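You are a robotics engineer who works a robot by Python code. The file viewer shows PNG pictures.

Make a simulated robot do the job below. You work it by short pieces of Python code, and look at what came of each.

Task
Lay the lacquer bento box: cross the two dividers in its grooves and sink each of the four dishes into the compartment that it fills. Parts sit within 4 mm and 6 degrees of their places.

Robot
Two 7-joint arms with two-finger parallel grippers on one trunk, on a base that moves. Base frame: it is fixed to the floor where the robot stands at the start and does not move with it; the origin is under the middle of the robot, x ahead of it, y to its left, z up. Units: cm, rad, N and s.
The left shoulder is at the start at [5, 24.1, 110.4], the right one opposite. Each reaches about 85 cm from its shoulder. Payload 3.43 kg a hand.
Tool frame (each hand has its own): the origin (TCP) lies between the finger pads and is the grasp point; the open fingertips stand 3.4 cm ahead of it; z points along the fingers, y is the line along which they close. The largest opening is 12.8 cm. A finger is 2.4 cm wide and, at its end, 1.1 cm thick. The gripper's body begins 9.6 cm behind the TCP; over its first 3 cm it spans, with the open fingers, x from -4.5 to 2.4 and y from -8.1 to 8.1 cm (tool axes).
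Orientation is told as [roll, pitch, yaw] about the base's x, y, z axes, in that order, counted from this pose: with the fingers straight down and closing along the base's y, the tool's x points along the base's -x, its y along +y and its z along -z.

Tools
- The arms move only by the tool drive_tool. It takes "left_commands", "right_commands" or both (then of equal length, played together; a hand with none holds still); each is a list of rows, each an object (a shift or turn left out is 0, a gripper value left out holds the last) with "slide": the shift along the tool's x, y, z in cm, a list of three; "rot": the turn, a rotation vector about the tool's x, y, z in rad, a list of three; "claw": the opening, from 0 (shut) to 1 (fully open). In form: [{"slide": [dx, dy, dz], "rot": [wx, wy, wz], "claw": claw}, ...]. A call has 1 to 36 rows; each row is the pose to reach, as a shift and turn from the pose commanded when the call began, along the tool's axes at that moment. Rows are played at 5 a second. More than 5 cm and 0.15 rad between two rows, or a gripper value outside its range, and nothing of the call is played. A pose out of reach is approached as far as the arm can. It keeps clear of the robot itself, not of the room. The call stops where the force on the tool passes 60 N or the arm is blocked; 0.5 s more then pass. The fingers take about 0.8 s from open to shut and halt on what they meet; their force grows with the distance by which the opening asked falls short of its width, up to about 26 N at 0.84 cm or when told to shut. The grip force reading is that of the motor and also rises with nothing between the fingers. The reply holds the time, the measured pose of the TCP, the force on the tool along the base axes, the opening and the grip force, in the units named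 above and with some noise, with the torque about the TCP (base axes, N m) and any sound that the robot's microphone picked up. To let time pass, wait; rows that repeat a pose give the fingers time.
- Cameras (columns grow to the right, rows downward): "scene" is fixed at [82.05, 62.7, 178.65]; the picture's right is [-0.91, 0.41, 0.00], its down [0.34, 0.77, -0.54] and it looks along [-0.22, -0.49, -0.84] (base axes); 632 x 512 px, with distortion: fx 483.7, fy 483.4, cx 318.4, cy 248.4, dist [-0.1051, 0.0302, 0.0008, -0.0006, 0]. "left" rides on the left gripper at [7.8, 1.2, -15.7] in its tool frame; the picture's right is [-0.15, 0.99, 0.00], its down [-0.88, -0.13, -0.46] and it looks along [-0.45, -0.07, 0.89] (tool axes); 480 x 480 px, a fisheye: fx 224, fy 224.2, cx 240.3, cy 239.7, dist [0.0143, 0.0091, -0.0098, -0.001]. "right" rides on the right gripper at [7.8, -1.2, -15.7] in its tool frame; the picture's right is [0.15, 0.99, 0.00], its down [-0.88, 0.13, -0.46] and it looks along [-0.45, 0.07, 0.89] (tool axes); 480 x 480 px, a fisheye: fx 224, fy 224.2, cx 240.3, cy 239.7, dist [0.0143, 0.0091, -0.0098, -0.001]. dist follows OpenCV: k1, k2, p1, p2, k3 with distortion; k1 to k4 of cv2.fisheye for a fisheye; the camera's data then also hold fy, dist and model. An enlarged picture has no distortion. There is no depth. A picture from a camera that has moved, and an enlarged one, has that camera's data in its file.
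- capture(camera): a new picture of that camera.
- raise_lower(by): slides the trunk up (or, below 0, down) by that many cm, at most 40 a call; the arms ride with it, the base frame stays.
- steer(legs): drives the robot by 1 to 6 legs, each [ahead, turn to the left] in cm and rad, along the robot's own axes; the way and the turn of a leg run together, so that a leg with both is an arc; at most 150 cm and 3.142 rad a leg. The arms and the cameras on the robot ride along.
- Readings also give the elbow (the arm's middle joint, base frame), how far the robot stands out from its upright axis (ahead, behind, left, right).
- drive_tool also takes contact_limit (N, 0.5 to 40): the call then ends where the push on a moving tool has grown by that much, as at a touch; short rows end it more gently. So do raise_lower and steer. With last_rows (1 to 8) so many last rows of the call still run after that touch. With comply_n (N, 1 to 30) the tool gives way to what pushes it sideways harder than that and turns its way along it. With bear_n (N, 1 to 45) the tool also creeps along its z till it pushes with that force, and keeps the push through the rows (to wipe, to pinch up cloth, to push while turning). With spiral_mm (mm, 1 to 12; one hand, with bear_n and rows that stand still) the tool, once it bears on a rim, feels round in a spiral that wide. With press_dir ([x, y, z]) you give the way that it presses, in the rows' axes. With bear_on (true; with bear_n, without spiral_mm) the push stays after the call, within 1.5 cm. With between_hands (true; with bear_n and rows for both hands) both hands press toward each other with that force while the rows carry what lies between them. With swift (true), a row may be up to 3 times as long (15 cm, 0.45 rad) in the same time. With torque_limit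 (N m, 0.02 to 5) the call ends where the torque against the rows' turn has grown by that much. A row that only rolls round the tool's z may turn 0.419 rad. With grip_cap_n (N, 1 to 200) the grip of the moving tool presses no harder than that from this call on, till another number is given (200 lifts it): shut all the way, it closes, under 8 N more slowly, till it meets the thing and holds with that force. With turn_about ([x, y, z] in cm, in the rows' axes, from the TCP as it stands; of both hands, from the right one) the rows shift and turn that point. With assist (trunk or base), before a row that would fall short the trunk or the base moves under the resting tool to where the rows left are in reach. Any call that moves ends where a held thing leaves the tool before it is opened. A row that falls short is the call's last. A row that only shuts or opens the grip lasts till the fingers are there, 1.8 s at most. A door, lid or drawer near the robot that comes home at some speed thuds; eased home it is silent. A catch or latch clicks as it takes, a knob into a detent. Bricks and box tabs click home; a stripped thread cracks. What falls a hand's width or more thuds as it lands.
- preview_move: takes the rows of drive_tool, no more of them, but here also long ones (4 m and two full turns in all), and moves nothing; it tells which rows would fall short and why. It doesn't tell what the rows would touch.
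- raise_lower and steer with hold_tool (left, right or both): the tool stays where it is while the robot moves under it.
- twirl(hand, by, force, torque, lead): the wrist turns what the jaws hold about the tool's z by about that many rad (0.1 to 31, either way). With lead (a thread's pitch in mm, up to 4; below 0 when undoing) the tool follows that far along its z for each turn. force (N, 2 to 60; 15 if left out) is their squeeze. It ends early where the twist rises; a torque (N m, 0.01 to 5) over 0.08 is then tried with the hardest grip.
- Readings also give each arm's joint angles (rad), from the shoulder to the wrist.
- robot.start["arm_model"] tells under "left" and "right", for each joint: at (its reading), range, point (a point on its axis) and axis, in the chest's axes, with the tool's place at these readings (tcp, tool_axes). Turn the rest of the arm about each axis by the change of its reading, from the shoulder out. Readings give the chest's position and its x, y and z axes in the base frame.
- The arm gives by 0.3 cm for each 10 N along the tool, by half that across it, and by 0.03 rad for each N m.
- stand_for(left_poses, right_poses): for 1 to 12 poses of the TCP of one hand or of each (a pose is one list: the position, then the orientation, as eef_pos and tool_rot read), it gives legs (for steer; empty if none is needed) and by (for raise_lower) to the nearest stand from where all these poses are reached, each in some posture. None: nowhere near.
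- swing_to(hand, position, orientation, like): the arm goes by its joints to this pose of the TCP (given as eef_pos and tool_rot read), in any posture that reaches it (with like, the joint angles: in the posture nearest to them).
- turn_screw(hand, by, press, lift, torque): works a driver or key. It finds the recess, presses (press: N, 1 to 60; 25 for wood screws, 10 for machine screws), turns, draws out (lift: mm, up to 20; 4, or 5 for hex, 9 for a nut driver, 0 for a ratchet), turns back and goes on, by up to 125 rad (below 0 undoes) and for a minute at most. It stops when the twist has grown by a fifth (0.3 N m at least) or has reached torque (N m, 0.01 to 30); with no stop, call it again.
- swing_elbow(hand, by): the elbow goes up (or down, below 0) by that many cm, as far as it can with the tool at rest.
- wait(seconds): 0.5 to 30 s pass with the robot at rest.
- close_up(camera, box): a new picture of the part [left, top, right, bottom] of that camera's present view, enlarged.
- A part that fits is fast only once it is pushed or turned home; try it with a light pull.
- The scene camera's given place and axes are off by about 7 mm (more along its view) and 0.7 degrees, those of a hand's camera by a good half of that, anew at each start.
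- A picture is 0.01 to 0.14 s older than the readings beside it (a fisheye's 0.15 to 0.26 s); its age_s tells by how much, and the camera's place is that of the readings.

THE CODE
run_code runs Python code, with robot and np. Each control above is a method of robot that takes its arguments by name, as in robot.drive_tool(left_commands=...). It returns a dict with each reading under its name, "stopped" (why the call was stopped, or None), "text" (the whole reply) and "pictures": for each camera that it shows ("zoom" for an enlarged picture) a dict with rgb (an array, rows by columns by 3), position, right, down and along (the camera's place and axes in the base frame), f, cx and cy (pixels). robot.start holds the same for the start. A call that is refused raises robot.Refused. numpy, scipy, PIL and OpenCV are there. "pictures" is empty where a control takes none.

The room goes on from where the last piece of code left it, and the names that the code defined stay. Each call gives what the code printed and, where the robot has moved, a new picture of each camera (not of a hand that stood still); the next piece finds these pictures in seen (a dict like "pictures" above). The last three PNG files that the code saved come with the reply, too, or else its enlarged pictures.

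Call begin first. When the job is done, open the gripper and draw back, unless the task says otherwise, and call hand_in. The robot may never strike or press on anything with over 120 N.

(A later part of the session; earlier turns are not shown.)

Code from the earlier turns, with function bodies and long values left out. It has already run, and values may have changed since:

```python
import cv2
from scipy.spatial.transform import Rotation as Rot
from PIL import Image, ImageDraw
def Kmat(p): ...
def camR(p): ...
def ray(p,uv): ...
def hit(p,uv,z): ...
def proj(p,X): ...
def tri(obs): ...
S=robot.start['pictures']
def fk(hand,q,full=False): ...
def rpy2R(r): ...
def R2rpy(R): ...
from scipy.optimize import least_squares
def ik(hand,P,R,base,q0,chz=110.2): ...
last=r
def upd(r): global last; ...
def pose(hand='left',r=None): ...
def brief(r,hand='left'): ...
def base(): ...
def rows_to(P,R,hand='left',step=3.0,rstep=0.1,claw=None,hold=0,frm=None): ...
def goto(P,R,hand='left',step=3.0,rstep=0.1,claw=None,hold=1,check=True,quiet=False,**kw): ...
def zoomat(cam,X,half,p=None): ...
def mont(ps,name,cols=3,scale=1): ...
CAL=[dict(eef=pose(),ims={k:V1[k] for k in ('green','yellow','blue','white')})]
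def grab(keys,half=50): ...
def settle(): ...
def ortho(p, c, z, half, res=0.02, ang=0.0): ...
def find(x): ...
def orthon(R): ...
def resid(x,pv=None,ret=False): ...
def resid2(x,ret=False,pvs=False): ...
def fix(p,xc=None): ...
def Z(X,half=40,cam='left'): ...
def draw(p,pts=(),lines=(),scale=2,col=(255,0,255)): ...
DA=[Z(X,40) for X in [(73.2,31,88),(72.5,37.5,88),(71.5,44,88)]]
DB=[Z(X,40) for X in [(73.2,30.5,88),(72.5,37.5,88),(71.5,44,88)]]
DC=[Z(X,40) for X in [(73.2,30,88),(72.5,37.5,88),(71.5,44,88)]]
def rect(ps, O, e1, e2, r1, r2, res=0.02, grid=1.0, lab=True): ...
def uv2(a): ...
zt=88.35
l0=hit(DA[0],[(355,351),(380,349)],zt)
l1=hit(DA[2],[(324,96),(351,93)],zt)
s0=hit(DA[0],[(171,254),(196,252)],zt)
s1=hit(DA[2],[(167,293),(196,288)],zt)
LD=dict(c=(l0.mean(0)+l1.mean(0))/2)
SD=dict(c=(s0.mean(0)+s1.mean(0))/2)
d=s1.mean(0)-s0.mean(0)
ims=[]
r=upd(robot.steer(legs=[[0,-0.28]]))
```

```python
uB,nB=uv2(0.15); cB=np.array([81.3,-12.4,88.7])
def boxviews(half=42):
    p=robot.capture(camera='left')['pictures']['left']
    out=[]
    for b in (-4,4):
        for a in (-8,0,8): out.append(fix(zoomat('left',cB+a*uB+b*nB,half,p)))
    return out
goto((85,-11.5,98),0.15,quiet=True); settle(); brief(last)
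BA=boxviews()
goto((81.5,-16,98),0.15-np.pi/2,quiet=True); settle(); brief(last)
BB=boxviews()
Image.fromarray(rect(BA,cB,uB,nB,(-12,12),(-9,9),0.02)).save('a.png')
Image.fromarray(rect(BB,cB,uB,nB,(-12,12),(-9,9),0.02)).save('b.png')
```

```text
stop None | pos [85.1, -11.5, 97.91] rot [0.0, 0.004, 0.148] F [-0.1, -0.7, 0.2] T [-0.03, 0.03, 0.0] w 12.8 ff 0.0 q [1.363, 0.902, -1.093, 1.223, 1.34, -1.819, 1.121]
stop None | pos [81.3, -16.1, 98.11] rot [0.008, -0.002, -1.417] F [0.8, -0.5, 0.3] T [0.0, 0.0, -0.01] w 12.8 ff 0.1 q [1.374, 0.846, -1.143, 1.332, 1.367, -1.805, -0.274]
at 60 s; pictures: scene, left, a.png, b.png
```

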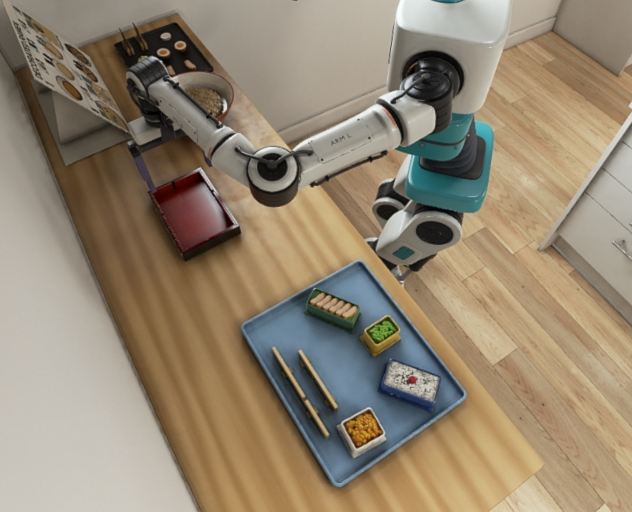

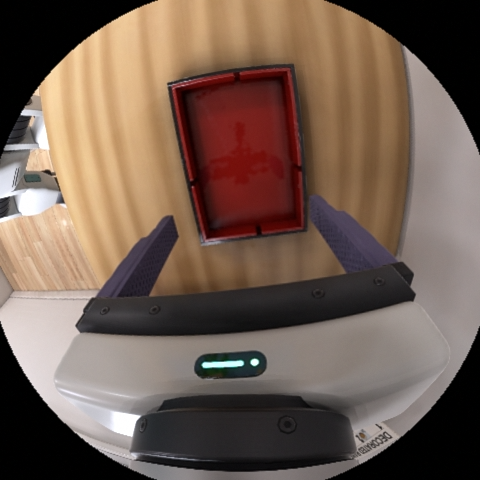

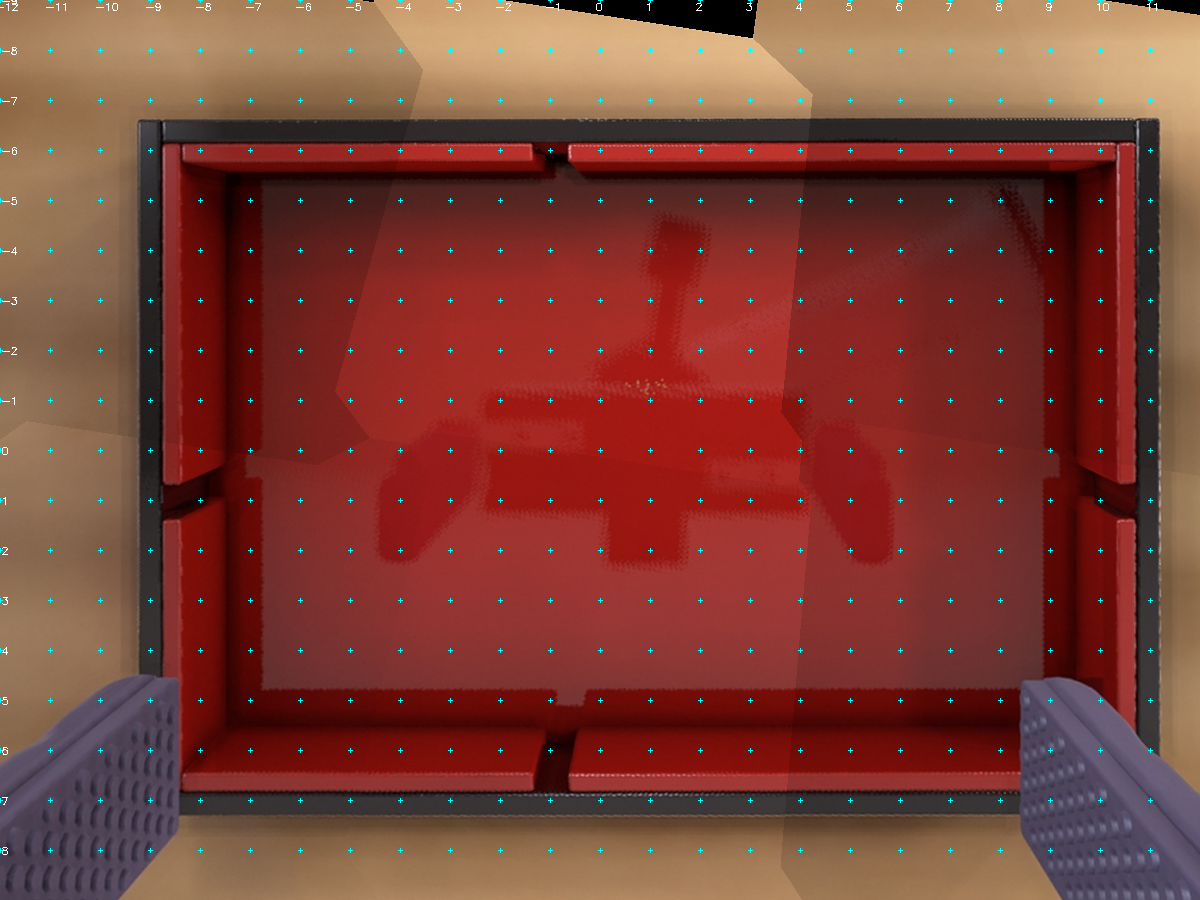

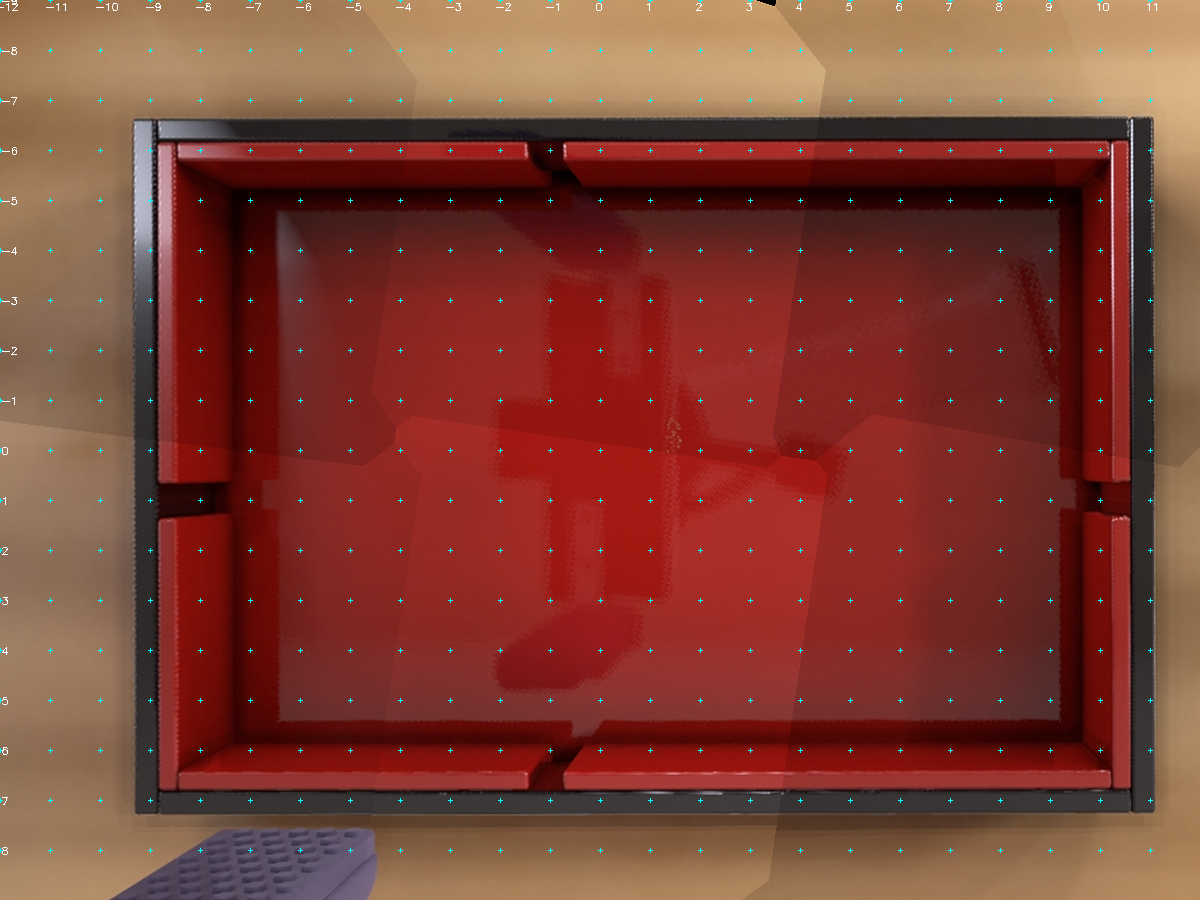

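```python
cB=cB+0.9*uB+0.32*nB
goto(cB+np.array([0,0,9])+4*uB-1*nB,0.15-np.pi/2,quiet=True); settle(); brief(last)
BC=boxviews()
goto(cB+np.array([0,0,9])-12*uB+0*nB,0.15-np.pi/2,quiet=True); settle(); brief(last)
BD=boxviews()
Image.fromarray(rect(BC,cB,uB,nB,(-12,12),(-8,8),0.02)).save('a.png')
Image.fromarray(rect(BD,cB,uB,nB,(-12,12),(-8,8),0.02)).save('b.png')
for B in (BA,BB,BC,BD): d=B[0]['position']-cB; print(d@uB,d@nB,d[2])
```

```text
stop None | pos [80.01, -7.55, 97.75] rot [0.0, 0.003, -1.413] F [-0.8, 0.4, 0.5] T [0.01, -0.01, 0.0] w 12.8 ff 0.0 q [1.285, 1.114, -1.089, 1.569, 1.44, -1.796, -0.295]
stop None | pos [83.11, -23.35, 97.63] rot [0.001, 0.0, -1.423] F [0.1, 0.9, 0.8] T [0.02, -0.02, -0.02] w 12.8 ff 0.1 q [1.459, 0.579, -1.194, 0.972, 1.311, -1.777, -0.367]
0.49648465607180814 -3.9545666737179803 25.31678194084003
2.9861511118831148 -0.0401655231305613 25.31748012859444
11.626614073147488 -0.017242487657639423 25.11606768097687
-4.617277201904667 0.8135279212018952 25.237291419116943
at 64 s; pictures: scene, left, a.png, b.png
```

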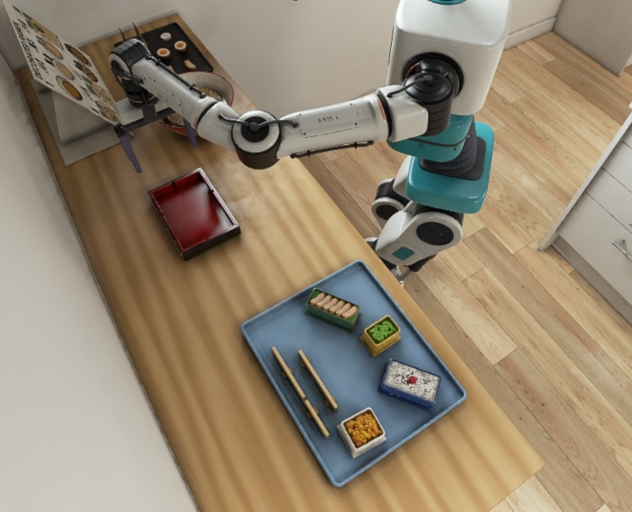

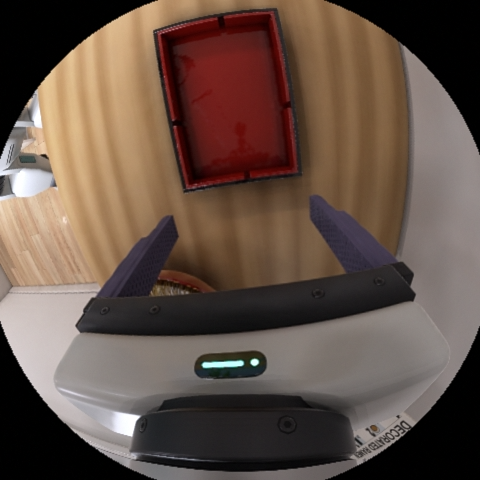

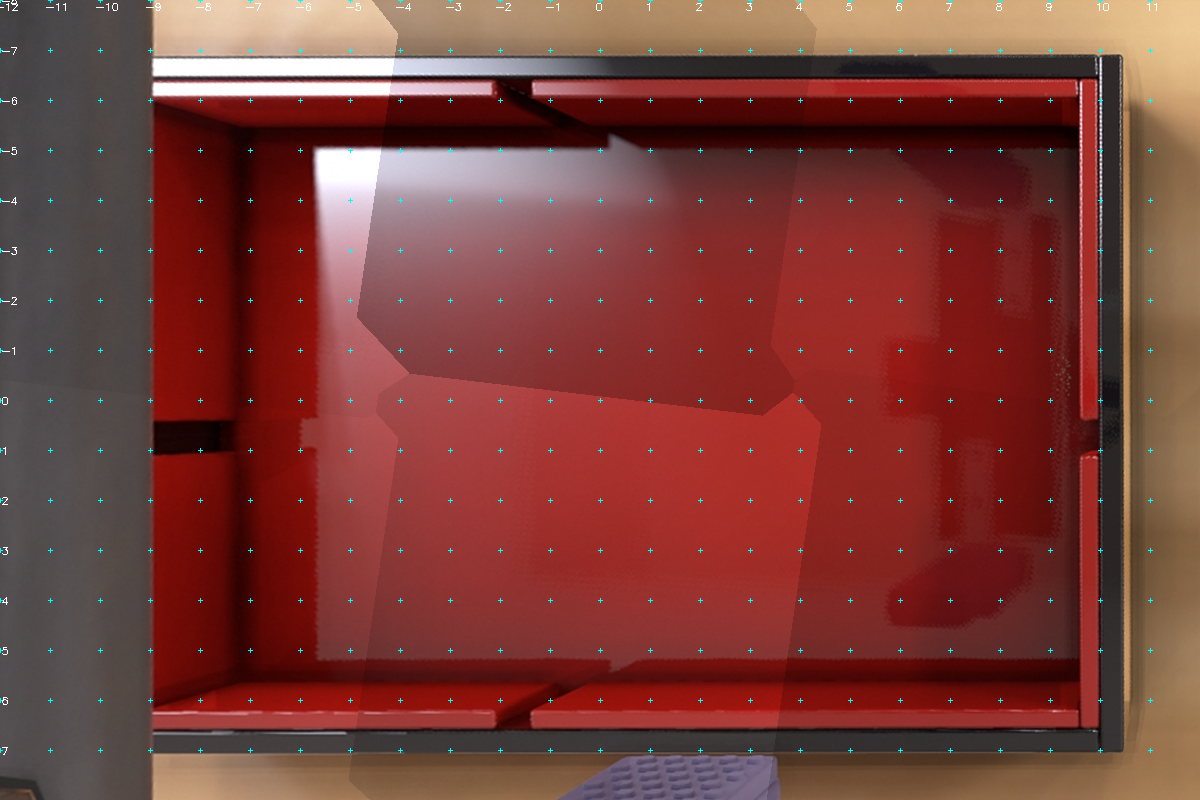

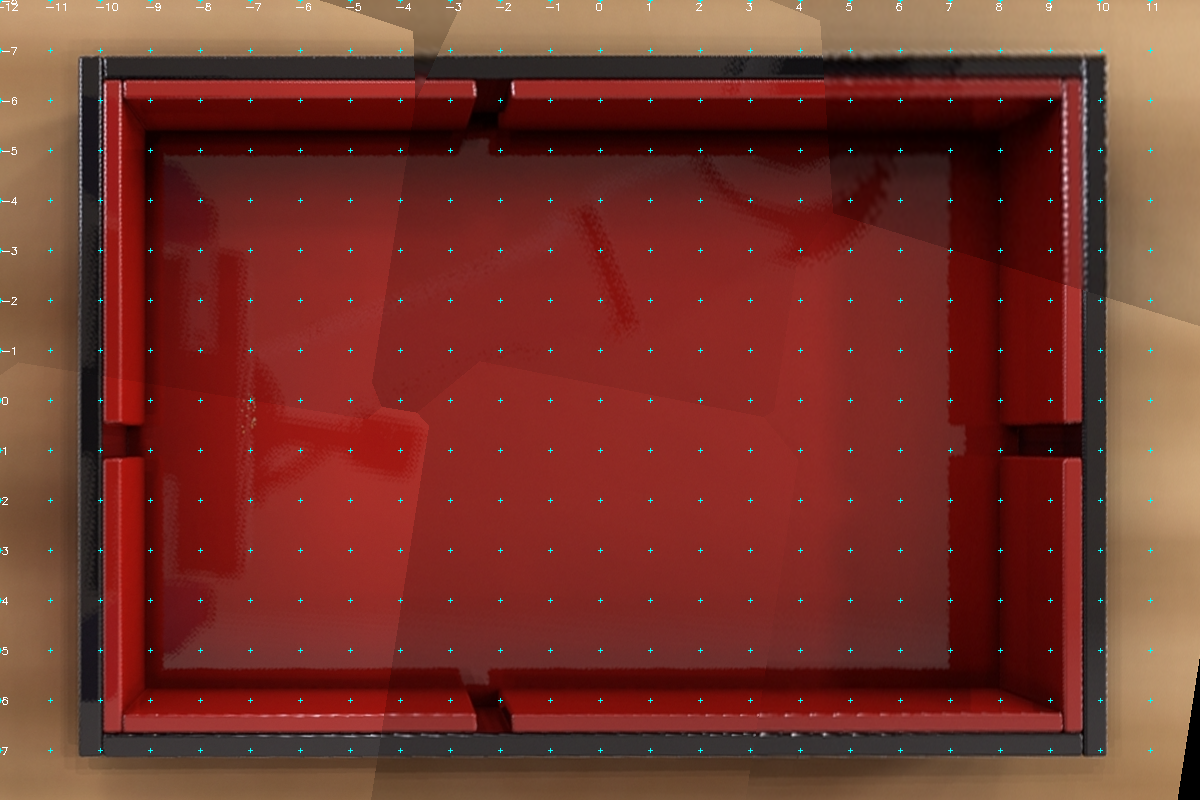

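```python
from scipy.ndimage import map_coordinates,gaussian_filter1d
def pj(p,X):
    if p.get('model'): return proj(p,X)
    c=(np.asarray(X,float).reshape(-1,3)-p['position'])@camR(p); return np.c_[p['f']*c[:,0]/c[:,2]+p['cx'],p['f']*c[:,1]/c[:,2]+p['cy']]
CH=dict(red=lambda I:I[...,0]-(I[...,1]+I[...,2])/2, gray=lambda I:I.mean(-1), G=lambda I:I[...,1],R=lambda I:I[...,0],
        yel=lambda I:(I[...,0]+I[...,1])/2-I[...,2], blu=lambda I:I[...,2]-(I[...,0]+I[...,1])/2, grn=lambda I:I[...,1]-(I[...,0]+I[...,2])/2)
def edge_obs(ps,segs,rng_=0.25,ds=0.15,thr=8):
    # segs: (A,B,out,channel,sign): sign=+1 if the channel rises toward 'out'
    obs=[]
    for pi,p in enumerate(ps):
        I=p['rgb'].astype(np.float32);H,W=I.shape[:2];cache={}
        for si,(A,B,o,ch,sg) in enumerate(segs):
            A=np.array(A);B=np.array(B);n=max(2,int(np.linalg.norm(B-A)/ds)+1);ts=np.linspace(0,1,n)
            X=A+ts[:,None]*(B-A);u=pj(p,X);uo=pj(p,X+np.array(o)*rng_)
            t=u[-1]-u[0];t/=np.linalg.norm(t);nn=np.array([-t[1],t[0]]);sc=((uo-u)@nn).mean()
            if sc<0: nn=-nn;sc=-sc
            L=int(max(3,sc))+3;ss=np.arange(-L,L+.01,0.5)
            if ch not in cache: cache[ch]=CH[ch](I)
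            for k in range(n):
                q=u[k]+ss[:,None]*nn
                if q.min()<3 or q[:,0].max()>W-4 or q[:,1].max()>H-4: continue
                pr=np.mean([map_coordinates(cache[ch],[q[:,1]+d*t[1],q[:,0]+d*t[0]],order=1) for d in (-1.5,0,1.5)],0)
                g=gaussian_filter1d(pr,2,order=1,mode='nearest')*2; g=np.abs(g) if sg==0 else g*sg
                j=np.argmax(g[4:-4])+4
                if g[j]<thr or g[j]<g[j-1] or g[j]<g[j+1]: continue
                dj=0.5*(g[j-1]-g[j+1])/(g[j-1]-2*g[j]+g[j+1]-1e-9)
                obs.append((pi,si,ts[k],u[k]+(ss[j]+dj*0.5)*nn,nn,np.linalg.norm(X[k]-p['position'])/p['f']))
    return obs
def edge_fit(ps,model,x0,free,rngs=(0.3,0.12),ds=0.15,thr=8,verbose=True):
    x=dict(x0)
    for rg_ in rngs:
        obs=edge_obs(ps,model(x),rg_,ds,thr)
        pi=np.array([o[0] for o in obs]);si=np.array([o[1] for o in obs]);ts=np.array([o[2] for o in obs]);U=np.array([o[3] for o in obs]);N=np.array([o[4] for o in obs]);sc=np.array([o[5] for o in obs])
        def f(v):
            y=dict(x);y.update(zip(free,v));sg=model(y);A=np.array([s[0] for s in sg]);B=np.array([s[1] for s in sg])
            X=A[si]+ts[:,None]*(B-A)[si];e=np.zeros(len(obs))
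            for k in np.unique(pi): m=pi==k;e[m]=((pj(ps[k],X[m])-U[m])*N[m]).sum(1)*sc[m]
            return e
        s=least_squares(f,[x[k] for k in free],loss='cauchy',f_scale=0.02); x.update(zip(free,map(float,s.x)))
    if verbose: print({k:round(x[k],4 if k in('a','rx','ry','rz') else 3) for k in free},'n',len(obs),'med',round(float(np.median(np.abs(s.fun))),3))
    global FITDBG; FITDBG=(obs,s.fun)
    return x
def boxpt(x,a,b,dz=0):
    u,n=uv2(x['a']); return np.array([x['x'],x['y'],x['z']+dz])+a*u+b*n
def boxmodel(x):
    u,n=uv2(x['a']);P=lambda a,b:boxpt(x,a,b);Lu,Ln,gu,gn,w=x['Lu'],x['Ln'],x['gu'],x['gn'],x['gw']/2
    S=[]
    for s in (-1,1):
        S+=[(P(-Lu+.6,s*Ln),P(gu-w-.3,s*Ln),s*n,'red',-1),(P(gu+w+.3,s*Ln),P(Lu-.6,s*Ln),s*n,'red',-1),
            (P(s*Lu,-Ln+.3),P(s*Lu,gn-w-.3),s*u,'red',-1),(P(s*Lu,gn+w+.3),P(s*Lu,Ln-.3),s*u,'red',-1)]
        for t in (-1,1):
            for rep in range(3):
                S+=[(P(gu+t*w,s*(Ln-.1-.02*rep)),P(gu+t*w,s*(Ln-.26+.02*rep)),t*u,'R',1),(P(s*(Lu-.1-.02*rep),gn+t*w),P(s*(Lu-.26+.02*rep),gn+t*w),t*n,'R',1)]
    return S
c0=cB-0.1*uB+0.05*nB
BX=dict(x=c0[0],y=c0[1],z=88.07,a=0.15,Lu=9.97,Ln=6.63,gu=-1.95,gn=0.72,gw=0.73)
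BX=edge_fit(BA+BB+BC+BD,boxmodel,BX,list(BX),rngs=(0.3,0.2,0.12))
for B in (BA,BB,BC,BD):
    edge_fit(B,boxmodel,BX,['x','y','z','a'])
    edge_fit(B,boxmodel,BX,['x','y','a','Lu','Ln','gu','gn','gw'])
```

```text
{'x': 81.554, 'y': -11.495, 'z': 88.177, 'a': 0.1507, 'Lu': 9.971, 'Ln': 6.633, 'gu': -2.037, 'gn': 0.726, 'gw': 0.724} n 2070 med 0.025
{'x': 81.57, 'y': -11.38, 'z': 88.066, 'a': 0.1513} n 507 med 0.008
{'x': 81.559, 'y': -11.381, 'a': 0.1511, 'Lu': 9.92, 'Ln': 6.614, 'gu': -2.009, 'gn': 0.71, 'gw': 0.721} n 506 med 0.003
{'x': 81.475, 'y': -11.571, 'z': 88.062, 'a': 0.152} n 538 med 0.01
{'x': 81.474, 'y': -11.551, 'a': 0.1519, 'Lu': 9.917, 'Ln': 6.61, 'gu': -2.006, 'gn': 0.7, 'gw': 0.727} n 540 med 0.003
{'x': 81.551, 'y': -11.493, 'z': 88.155, 'a': 0.1511} n 462 med 0.006
{'x': -2798.153, 'y': 18965.598, 'a': 0.1506, 'Lu': -19184.368, 'Ln': 6.628, 'gu': -19196.317, 'gn': 0.683, 'gw': 0.704} n 465 med 0.006
{'x': 81.581, 'y': -11.513, 'z': 88.224, 'a': 0.15} n 658 med 0.018
{'x': 81.569, 'y': -11.496, 'a': 0.1507, 'Lu': 9.974, 'Ln': 6.663, 'gu': -2.032, 'gn': 0.714, 'gw': 0.721} n 661 med 0.009
at 64 s; pictures: none, as the robot has not moved
```

```python
BX.update(Lu=9.95,Ln=6.63,gu=-2.015,gn=0.71,gw=0.723,z=88.1)
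goto((78,10,101),0.15,quiet=True)
goto(LD['c']+[0,0,8.5],LD['a']+np.pi/2); settle(); brief(last)
def divmodel_for(ch='R',ranges=None):
    def m(x):
        u,n=uv2(x['a']); c=np.array([x['x'],x['y'],x['z']]); u=u+np.array([0,0,x.get('rx',0)]); P=lambda a,b:c+a*u+b*n
        L,t,g,w=x['L']/2,x['t']/2,x['g'],0.36
        S=[]
        for a0,a1 in (ranges or [(-L+.4,g-w-.3),(g+w+.3,L-.4)]):
            for s in (-1,1): S.append((P(a0,s*t),P(a1,s*t),s*n,ch,-1))
        return S
    return m
u,n=uv2(LD['a'])
p=robot.capture(camera='left')['pictures']['left']
DD=[fix(zoomat('left',LD['c']+a*u,40,p)) for a in (-7,0,7)]
ims=[rect(V,LD['c'],u,n,(-11,11),(-1,1),0.015) for V in (DA,DD)]
Image.fromarray(np.vstack(ims)).save('m.png')
for V in (DA,DD): d=V[0]['position']-LD['c']; print(d@u,d@n,d[2])
```

```text
PV: every row is in reach
stop None | pos [74.73, 36.97, 96.68] rot [-0.004, 0.003, 1.718] F [0.5, 0.0, -0.1] T [0.0, 0.03, 0.0] w 12.8 ff 0.1 q [1.206, 2.101, -1.388, 1.44, 1.772, -1.457, 1.775]
stop None | pos [74.72, 36.96, 96.68] rot [-0.006, 0.002, 1.716] F [-0.4, 0.2, -0.1] T [-0.01, 0.01, 0.02] w 12.8 ff 0.1 q [1.206, 2.101, -1.388, 1.442, 1.772, -1.457, 1.775]
8.024030899482632 -2.0904078868534532 26.698108805989108
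-7.888332174468379 -1.4433434281868551 24.537283058276984
at 72 s; pictures: scene, left, m.png
```

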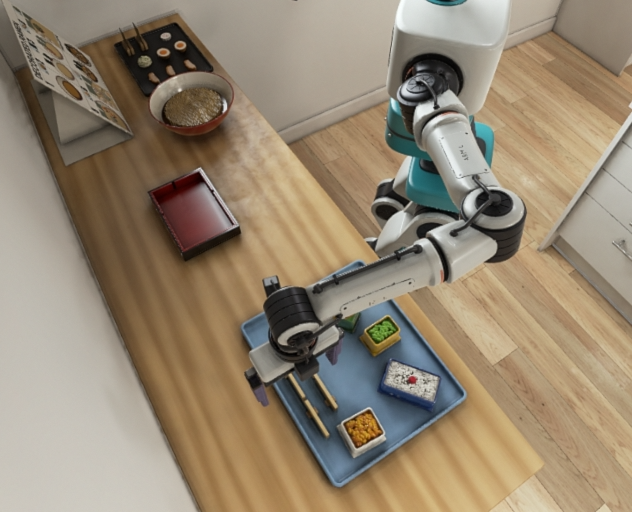

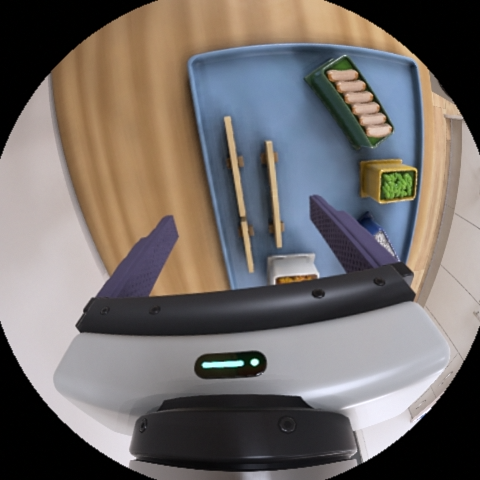

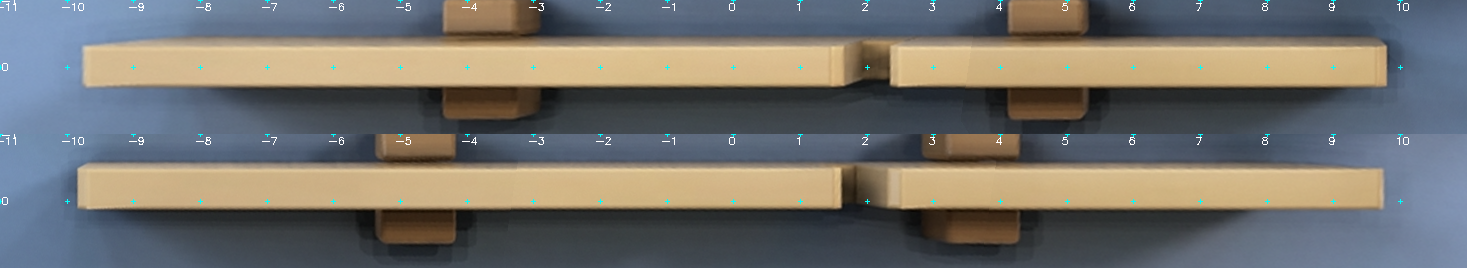

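```python
def fine(P,R,n=3,tol=0.03,rtol=0.002,**kw):
    if np.ndim(R)==0: R=rpy2R([0,0,R])
    elif np.ndim(R)==1: R=rpy2R(R)
    for i in range(n):
        p,r=pose()
        if np.linalg.norm(p-P)<tol and Rot.from_matrix(r.T@R).magnitude()<rtol: break
        goto(P,R,quiet=True,check=False,hold=2,**kw); settle()
    p,r=pose(); print('fine err',p-P,Rot.from_matrix(r@R.T).as_rotvec())
u,n=uv2(LD['a'])
tgt=LD['c']-0.15*n+[0,0,3.4+1.0]
goto(tgt,LD['a']+np.pi/2,claw=2.6/12.8,quiet=True,hold=4); settle()
fine(tgt,LD['a']+np.pi/2); brief(last)
P,R=pose()
z=Z(P+R@[0.5,0,3.4],40); z2=Z(P+R@[7,0,4.4],40)
w=last['left_gripper_width']/2
ln=[[P+R@[x,w*sy,zz] for x,zz in ((-1.2,0),(-1.2,3.4),(1.2,3.4),(1.2,0))] for sy in (-1,1)]+[[P+R@[x,0,4.4] for x in (-3,10)]]
mont([draw(q,lines=ln,scale=1.5,col=(0,255,0)) for q in (z,z2)],'m.png',cols=2)
```

```text
fine err [-0.034  0.051  0.05 ] [-0.003  0.002  0.001]
stop None | pos [74.66, 37.24, 92.8] rot [0.002, 0.003, 1.718] F [-0.6, 0.4, 0.4] T [0.02, 0.02, 0.02] w 2.6 ff 0.0 q [1.22, 2.082, -1.511, 1.433, 1.78, -1.351, 1.761]
at 78 s; pictures: scene, left, m.png
```

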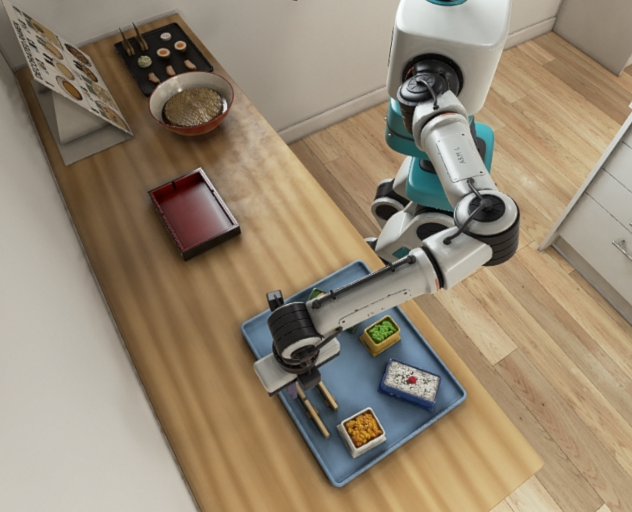

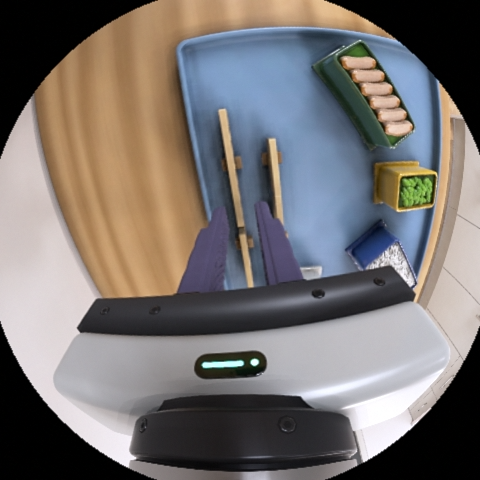

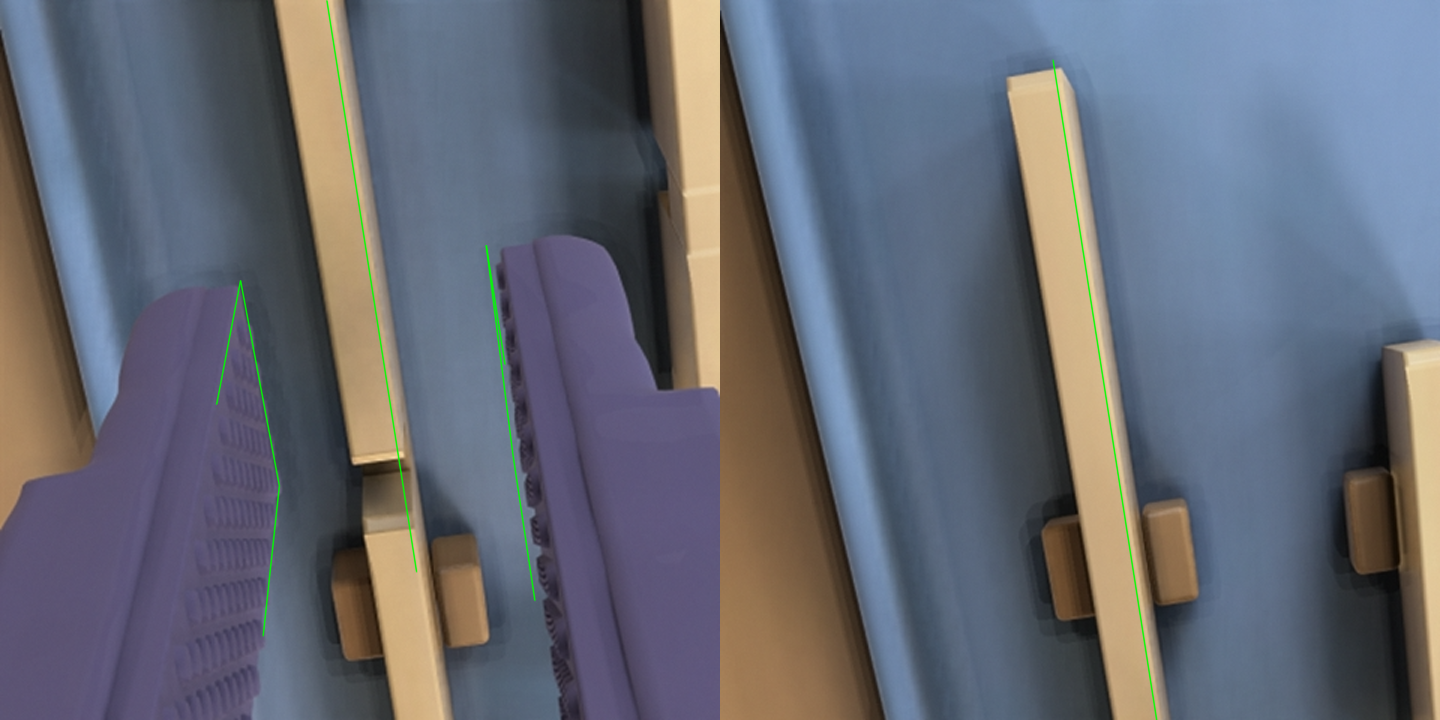

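```python
P,R=pose()
tgt=P+R@[0,-0.26,0]; tgt[2]=90.1
goto(tgt,LD['a']+np.pi/2,step=1.0,quiet=True,hold=2,contact_limit=6); settle(); brief(last)
def fingerview(zs=3.4):
    P,R=pose()
    z=Z(P+R@[0.5,0,3.4],40); z2=Z(P+R@[7,0,zs],40)
    w=last['left_gripper_width']/2
    ln=[[P+R@[x,w*sy,zz] for x,zz in ((-1.2,0),(-1.2,3.4),(1.2,3.4),(1.2,0))] for sy in (-1,1)]+[[P+R@[x,0.05,zs] for x in (-3,10)]]
    mont([draw(q,lines=ln,scale=1.5,col=(0,255,0)) for q in (z,z2)],'m.png',cols=2)
    return z,z2
_=fingerview(1.7)
```

```text
stop None | pos [74.87, 37.34, 90.16] rot [0.002, 0.003, 1.718] F [0.6, 0.1, -0.1] T [0.0, -0.02, 0.02] w 2.6 ff 0.1 q [1.227, 2.054, -1.593, 1.417, 1.787, -1.274, 1.758]
at 80 s; pictures: scene, left, m.png
```

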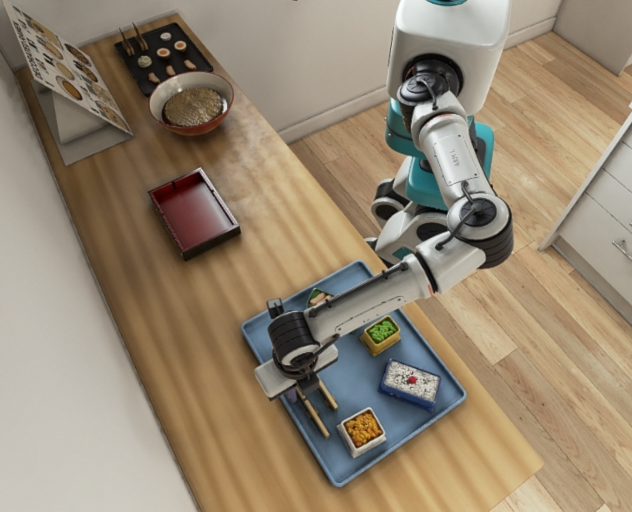

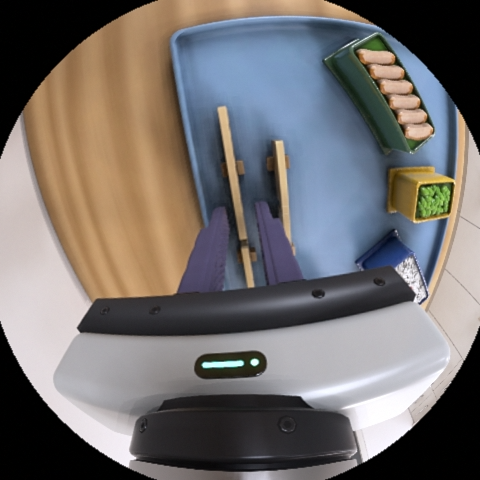

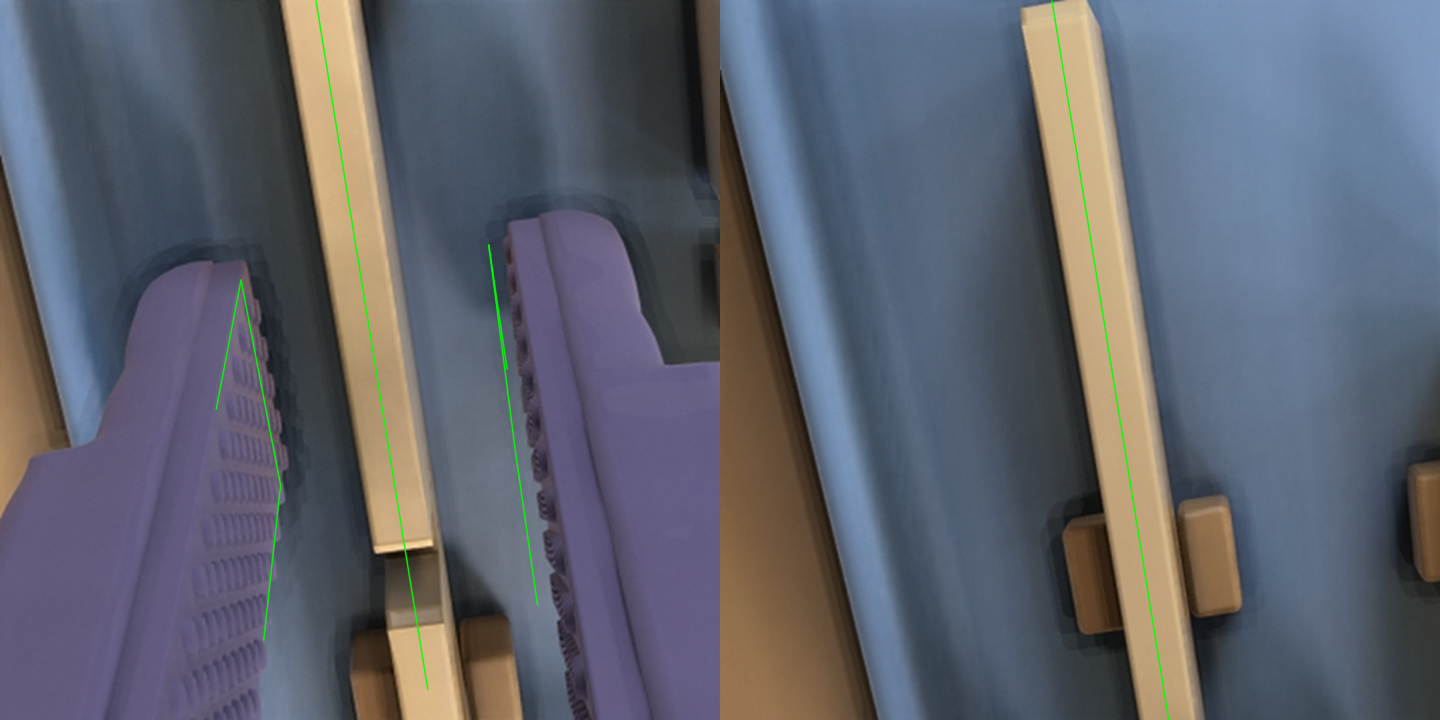

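```python
def shift(a,b,roi):
    x0,y0,x1,y1=roi
    A=cv2.cvtColor(a,cv2.COLOR_RGB2GRAY).astype(np.float32)[y0:y1,x0:x1];B=cv2.cvtColor(b,cv2.COLOR_RGB2GRAY).astype(np.float32)[y0:y1,x0:x1]
    W=np.eye(2,3,dtype=np.float32)
    try: cc,W=cv2.findTransformECC(A,B,W,cv2.MOTION_TRANSLATION,(3,100,1e-6),None,3)
    except cv2.error: return None
    return np.round(W[:,2],2),round(cc,3)
ref=S['left']['rgb']
for i,c in enumerate(CAL[1:]): print(i+1,shift(ref,c['full']['rgb'],(180,340,285,390)))
print('now',shift(ref,robot.capture(camera='left')['pictures']['left']['rgb'],(180,340,285,390)))
zs=[]
for i in range(4):
    z=robot.close_up(camera='left',box=[200,170,280,250])['pictures']['zoom']; zs.append(z)
    print(z['f'],z['cx'],z['cy'],z['position'],shift(zs[0]['rgb'],z['rgb'],(300,150,480,400)),shift(zs[0]['rgb'],z['rgb'],(150,200,300,480)))
    settle()
print({k:v for k,v in _[0]['raw'].items() if k!='rgb'})
mont(zs,'m.png',cols=2)
```

```text
1 (array([-0.02, -0.05], dtype=float32), 0.963)
2 (array([-0.17, -0.01], dtype=float32), 0.975)
3 (array([-0.03, -0.  ], dtype=float32), 0.989)
4 (array([-0.09,  0.01], dtype=float32), 0.972)
5 (array([-0.04, -0.1 ], dtype=float32), 0.974)
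6 (array([-0.01,  0.05], dtype=float32), 0.988)
7 (array([-0.1 ,  0.04], dtype=float32), 0.972)
8 (array([-0.05, -0.01], dtype=float32), 0.97)
9 (array([0.03, 0.02], dtype=float32), 0.972)
now (array([-0.25, -0.01], dtype=float32), 0.947)
1288.8 241.7 418.8 [ 74.79  29.31 105.69] (array([-0., -0.], dtype=float32), 1.0) (array([0., 0.], dtype=float32), 1.0)
1288.8 241.7 418.8 [ 74.78  29.32 105.69] (array([-0.09, -0.07], dtype=float32), 0.999) (array([-0.39, -0.65], dtype=float32), 0.997)
1288.8 241.7 418.8 [ 74.79  29.32 105.69] (array([-0.04, -0.06], dtype=float32), 0.999) (array([-0.28, -0.55], dtype=float32), 0.998)
1288.8 241.7 418.8 [ 74.79  29.31 105.69] (array([-0.05, -0.05], dtype=float32), 0.999) (array([-0.17, -0.37], dtype=float32), 0.998)
{'position': array([ 74.79,  29.31, 105.69]), 'right': array([-1.   , -0.   ,  0.001]), 'down': array([0.   , 0.891, 0.453]), 'along': array([-0.002,  0.453, -0.891]), 'f': 1298.7, 'cx': 252.4, 'cy': 365.4, 'age_s': 0.208, 'eef': (array([74.87, 37.34, 90.16]), array([[ 0.147, -0.989, -0.002],
       [-0.989, -0.147, -0.003],
       [ 0.003,  0.002, -1.   ]]))}
at 83 s; pictures: scene, m.png
```

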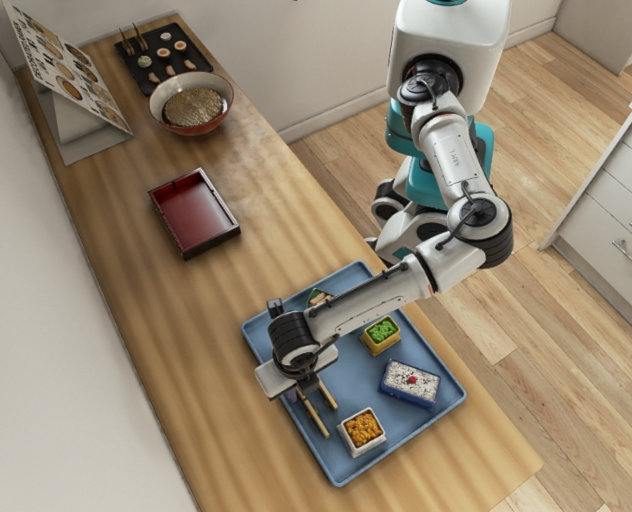

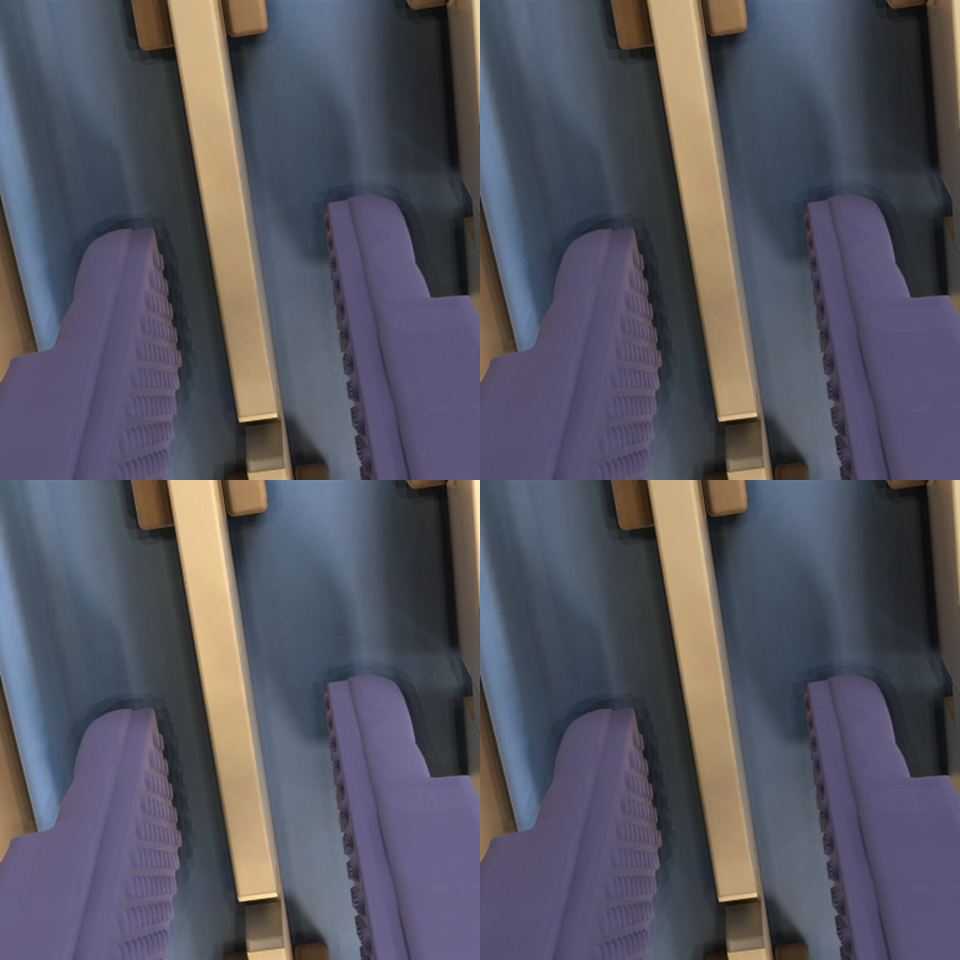

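```python
allv=[('cal%d'%i,c['ims']['blue']) for i,c in enumerate(CAL)]+[(nm,V[0]['raw']) for nm,V in dict(DA=DA,DB=DB,DC=DC,BA=BA,BB=BB,BC=BC,BD=BD,DD=DD).items()]+[('z2',z2['raw']),('now',_[0]['raw'])]
Rref=None
for nm,p in allv:
    P,R=p['eef']; Rc=R.T@orthon(camR(p))
    if Rref is None: Rref=Rc
    print(nm,R.T@(p['position']-P),Rot.from_matrix(Rc@Rref.T).as_rotvec()*1000, R@(R.T@(p['position']-P)-[7.8,1.2,-15.7]))
```

```text
cal0 [  7.801   1.126 -15.689] [0. 0. 0.] [ 0.01  -0.073 -0.011]
cal1 [  7.926   1.185 -15.563] [-2.839  0.782 -0.442] [-0.067 -0.108 -0.137]
cal2 [  7.779   1.251 -15.619] [-3.366  0.454 -0.72 ] [-0.053  0.014 -0.082]
cal3 [  7.915   1.002 -15.586] [-3.43  -0.644 -2.802] [-0.084 -0.213 -0.113]
cal4 [  7.851   0.981 -15.656] [-1.048 -0.211 -1.434] [-0.18  -0.134 -0.046]
cal5 [  7.71    0.875 -15.636] [-2.061  2.146 -1.759] [-0.308 -0.139 -0.061]
cal6 [  7.736   0.921 -15.589] [-1.005  1.447  0.682] [-0.088 -0.204 -0.212]
cal7 [  7.688   1.016 -15.763] [-3.856  1.686 -1.271] [ 0.044 -0.183  0.123]
cal8 [  7.973   1.083 -15.611] [-1.698  0.961 -2.68 ] [-0.173 -0.144 -0.024]
cal9 [  7.98    1.173 -15.718] [-2.1    0.932 -2.202] [-0.17  -0.052 -0.044]
DA [  7.634   0.983 -15.667] [-3.222  1.65   0.843] [-0.189 -0.197 -0.032]
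DB [  7.805   1.062 -15.569] [-0.804  0.851 -0.963] [ 0.016 -0.137 -0.132]
DC [  7.737   1.108 -15.615] [-0.268 -1.392 -1.439] [ 0.109 -0.076 -0.044]
BA [  7.796   1.163 -15.669] [-0.602  1.067 -1.205] [ 0.01  -0.036 -0.031]
BB [  7.712   1.092 -15.507] [ 0.226 -0.069 -2.89 ] [-0.092 -0.104 -0.193]
BC [  7.783   1.018 -15.637] [-4.969  3.323  2.094] [-0.177 -0.045 -0.063]
BD [  7.585   1.085 -15.899] [-1.196  1.752  0.986] [-0.083 -0.229  0.199]
DD [  7.894   1.288 -15.792] [-4.798  1.517 -2.37 ] [-0.074 -0.106  0.092]
z2 [  7.787   1.22  -15.754] [-0.878  1.503 -1.732] [-0.021  0.01   0.054]
now [  7.978   1.288 -15.504] [-1.765  0.421 -1.624] [-0.061 -0.19  -0.196]
at 83 s; pictures: none, as the robot has not moved
```

```python
RCT=Rot.from_matrix([p['eef'][1].T@orthon(camR(p)) for nm,p in allv]).mean().as_matrix(); TCT=np.array([7.8,1.2,-15.7])
print(RCT.T)
def toolof(p):
    p=p.get('raw',p); R=orthon(camR(p))@RCT.T; return np.array(p['position'])-R@TCT,R
def snap(): return robot.capture(camera='left')['pictures']['left']
def rel(d=(0,0,0),w=(0,0,0),claw=None,step=1.0,rstep=0.08,hold=2,quiet=False,**kw):
    d=np.array(d,float);w=np.array(w,float)
    n=int(max(1,np.ceil(np.linalg.norm(d)/step),np.ceil(np.linalg.norm(w)/rstep)))
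    rows=[dict(slide=(d*i/n).tolist(),rot=(w*i/n).tolist(),**({} if claw is None else {'claw':claw})) for i in range(1,n+1)]
    rows+=[dict(rows[-1]) for _ in range(hold)]
    r=upd(robot.drive_tool(left_commands=rows,**kw))
    if not quiet or r['stopped']: brief(r)
    return r
def fingerview(zs=3.4,x2=7):
    p=snap();P,R=toolof(p)
    z=fix(zoomat('left',P+R@[0.5,0,3.4],40,p)); z2=fix(zoomat('left',P+R@[x2,0,zs],40,p))
    w=last['left_gripper_width']/2
    ln=[[P+R@[x,w*sy+0.05,zz] for x,zz in ((-1.2,0),(-1.2,3.4),(1.2,3.4),(1.2,0))] for sy in (-1,1)]+[[P+R@[x,0.05,zs] for x in (-3,10)]]
    mont([draw(q,lines=ln,scale=1.5,col=(0,255,0)) for q in (z,z2)],'m.png',cols=2)
    return z,z2
rel((0,-0.07,0))
rel(claw=0.9/12.8,hold=3)
rel(claw=0,hold=4)
rel((0,0,-3),step=0.5,contact_limit=8)
settle(); brief(last)
_=fingerview(1.65)
```

```text
[[-0.147  0.989 -0.   ]
 [-0.88  -0.131 -0.456]
 [-0.451 -0.067  0.89 ]]
stop None | pos [74.93, 37.28, 90.19] rot [0.004, 0.003, 1.718] F [1.0, 0.5, 0.2] T [-0.01, 0.01, 0.0] w 2.6 ff 0.0 q [1.225, 2.051, -1.593, 1.415, 1.787, -1.274, 1.759]
stop None | pos [74.94, 37.28, 90.19] rot [0.002, 0.003, 1.709] F [0.4, 0.3, 0.5] T [-0.01, 0.0, 0.0] w 0.99 ff 0.0 q [1.227, 2.051, -1.593, 1.415, 1.787, -1.274, 1.751]
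stop None | pos [74.95, 37.29, 90.18] rot [0.0, 0.003, 1.709] F [0.8, -0.3, 0.5] T [-0.02, -0.01, 0.02] w 0.5 ff 26.2 q [1.227, 2.051, -1.593, 1.415, 1.787, -1.274, 1.751]
stop None | pos [74.88, 37.16, 93.14] rot [0.002, -0.006, 1.716] F [-1.1, -0.3, 0.4] T [0.0, 0.02, 0.0] w 0.5 ff 25.4 q [1.204, 2.075, -1.496, 1.424, 1.78, -1.356, 1.758]
stop None | pos [74.9, 37.14, 93.13] rot [0.002, -0.005, 1.712] F [-0.4, 0.0, -0.6] T [0.01, 0.0, 0.02] w 0.5 ff 26.1 q [1.204, 2.073, -1.496, 1.424, 1.78, -1.356, 1.758]
at 89 s; pictures: scene, left, m.png
```

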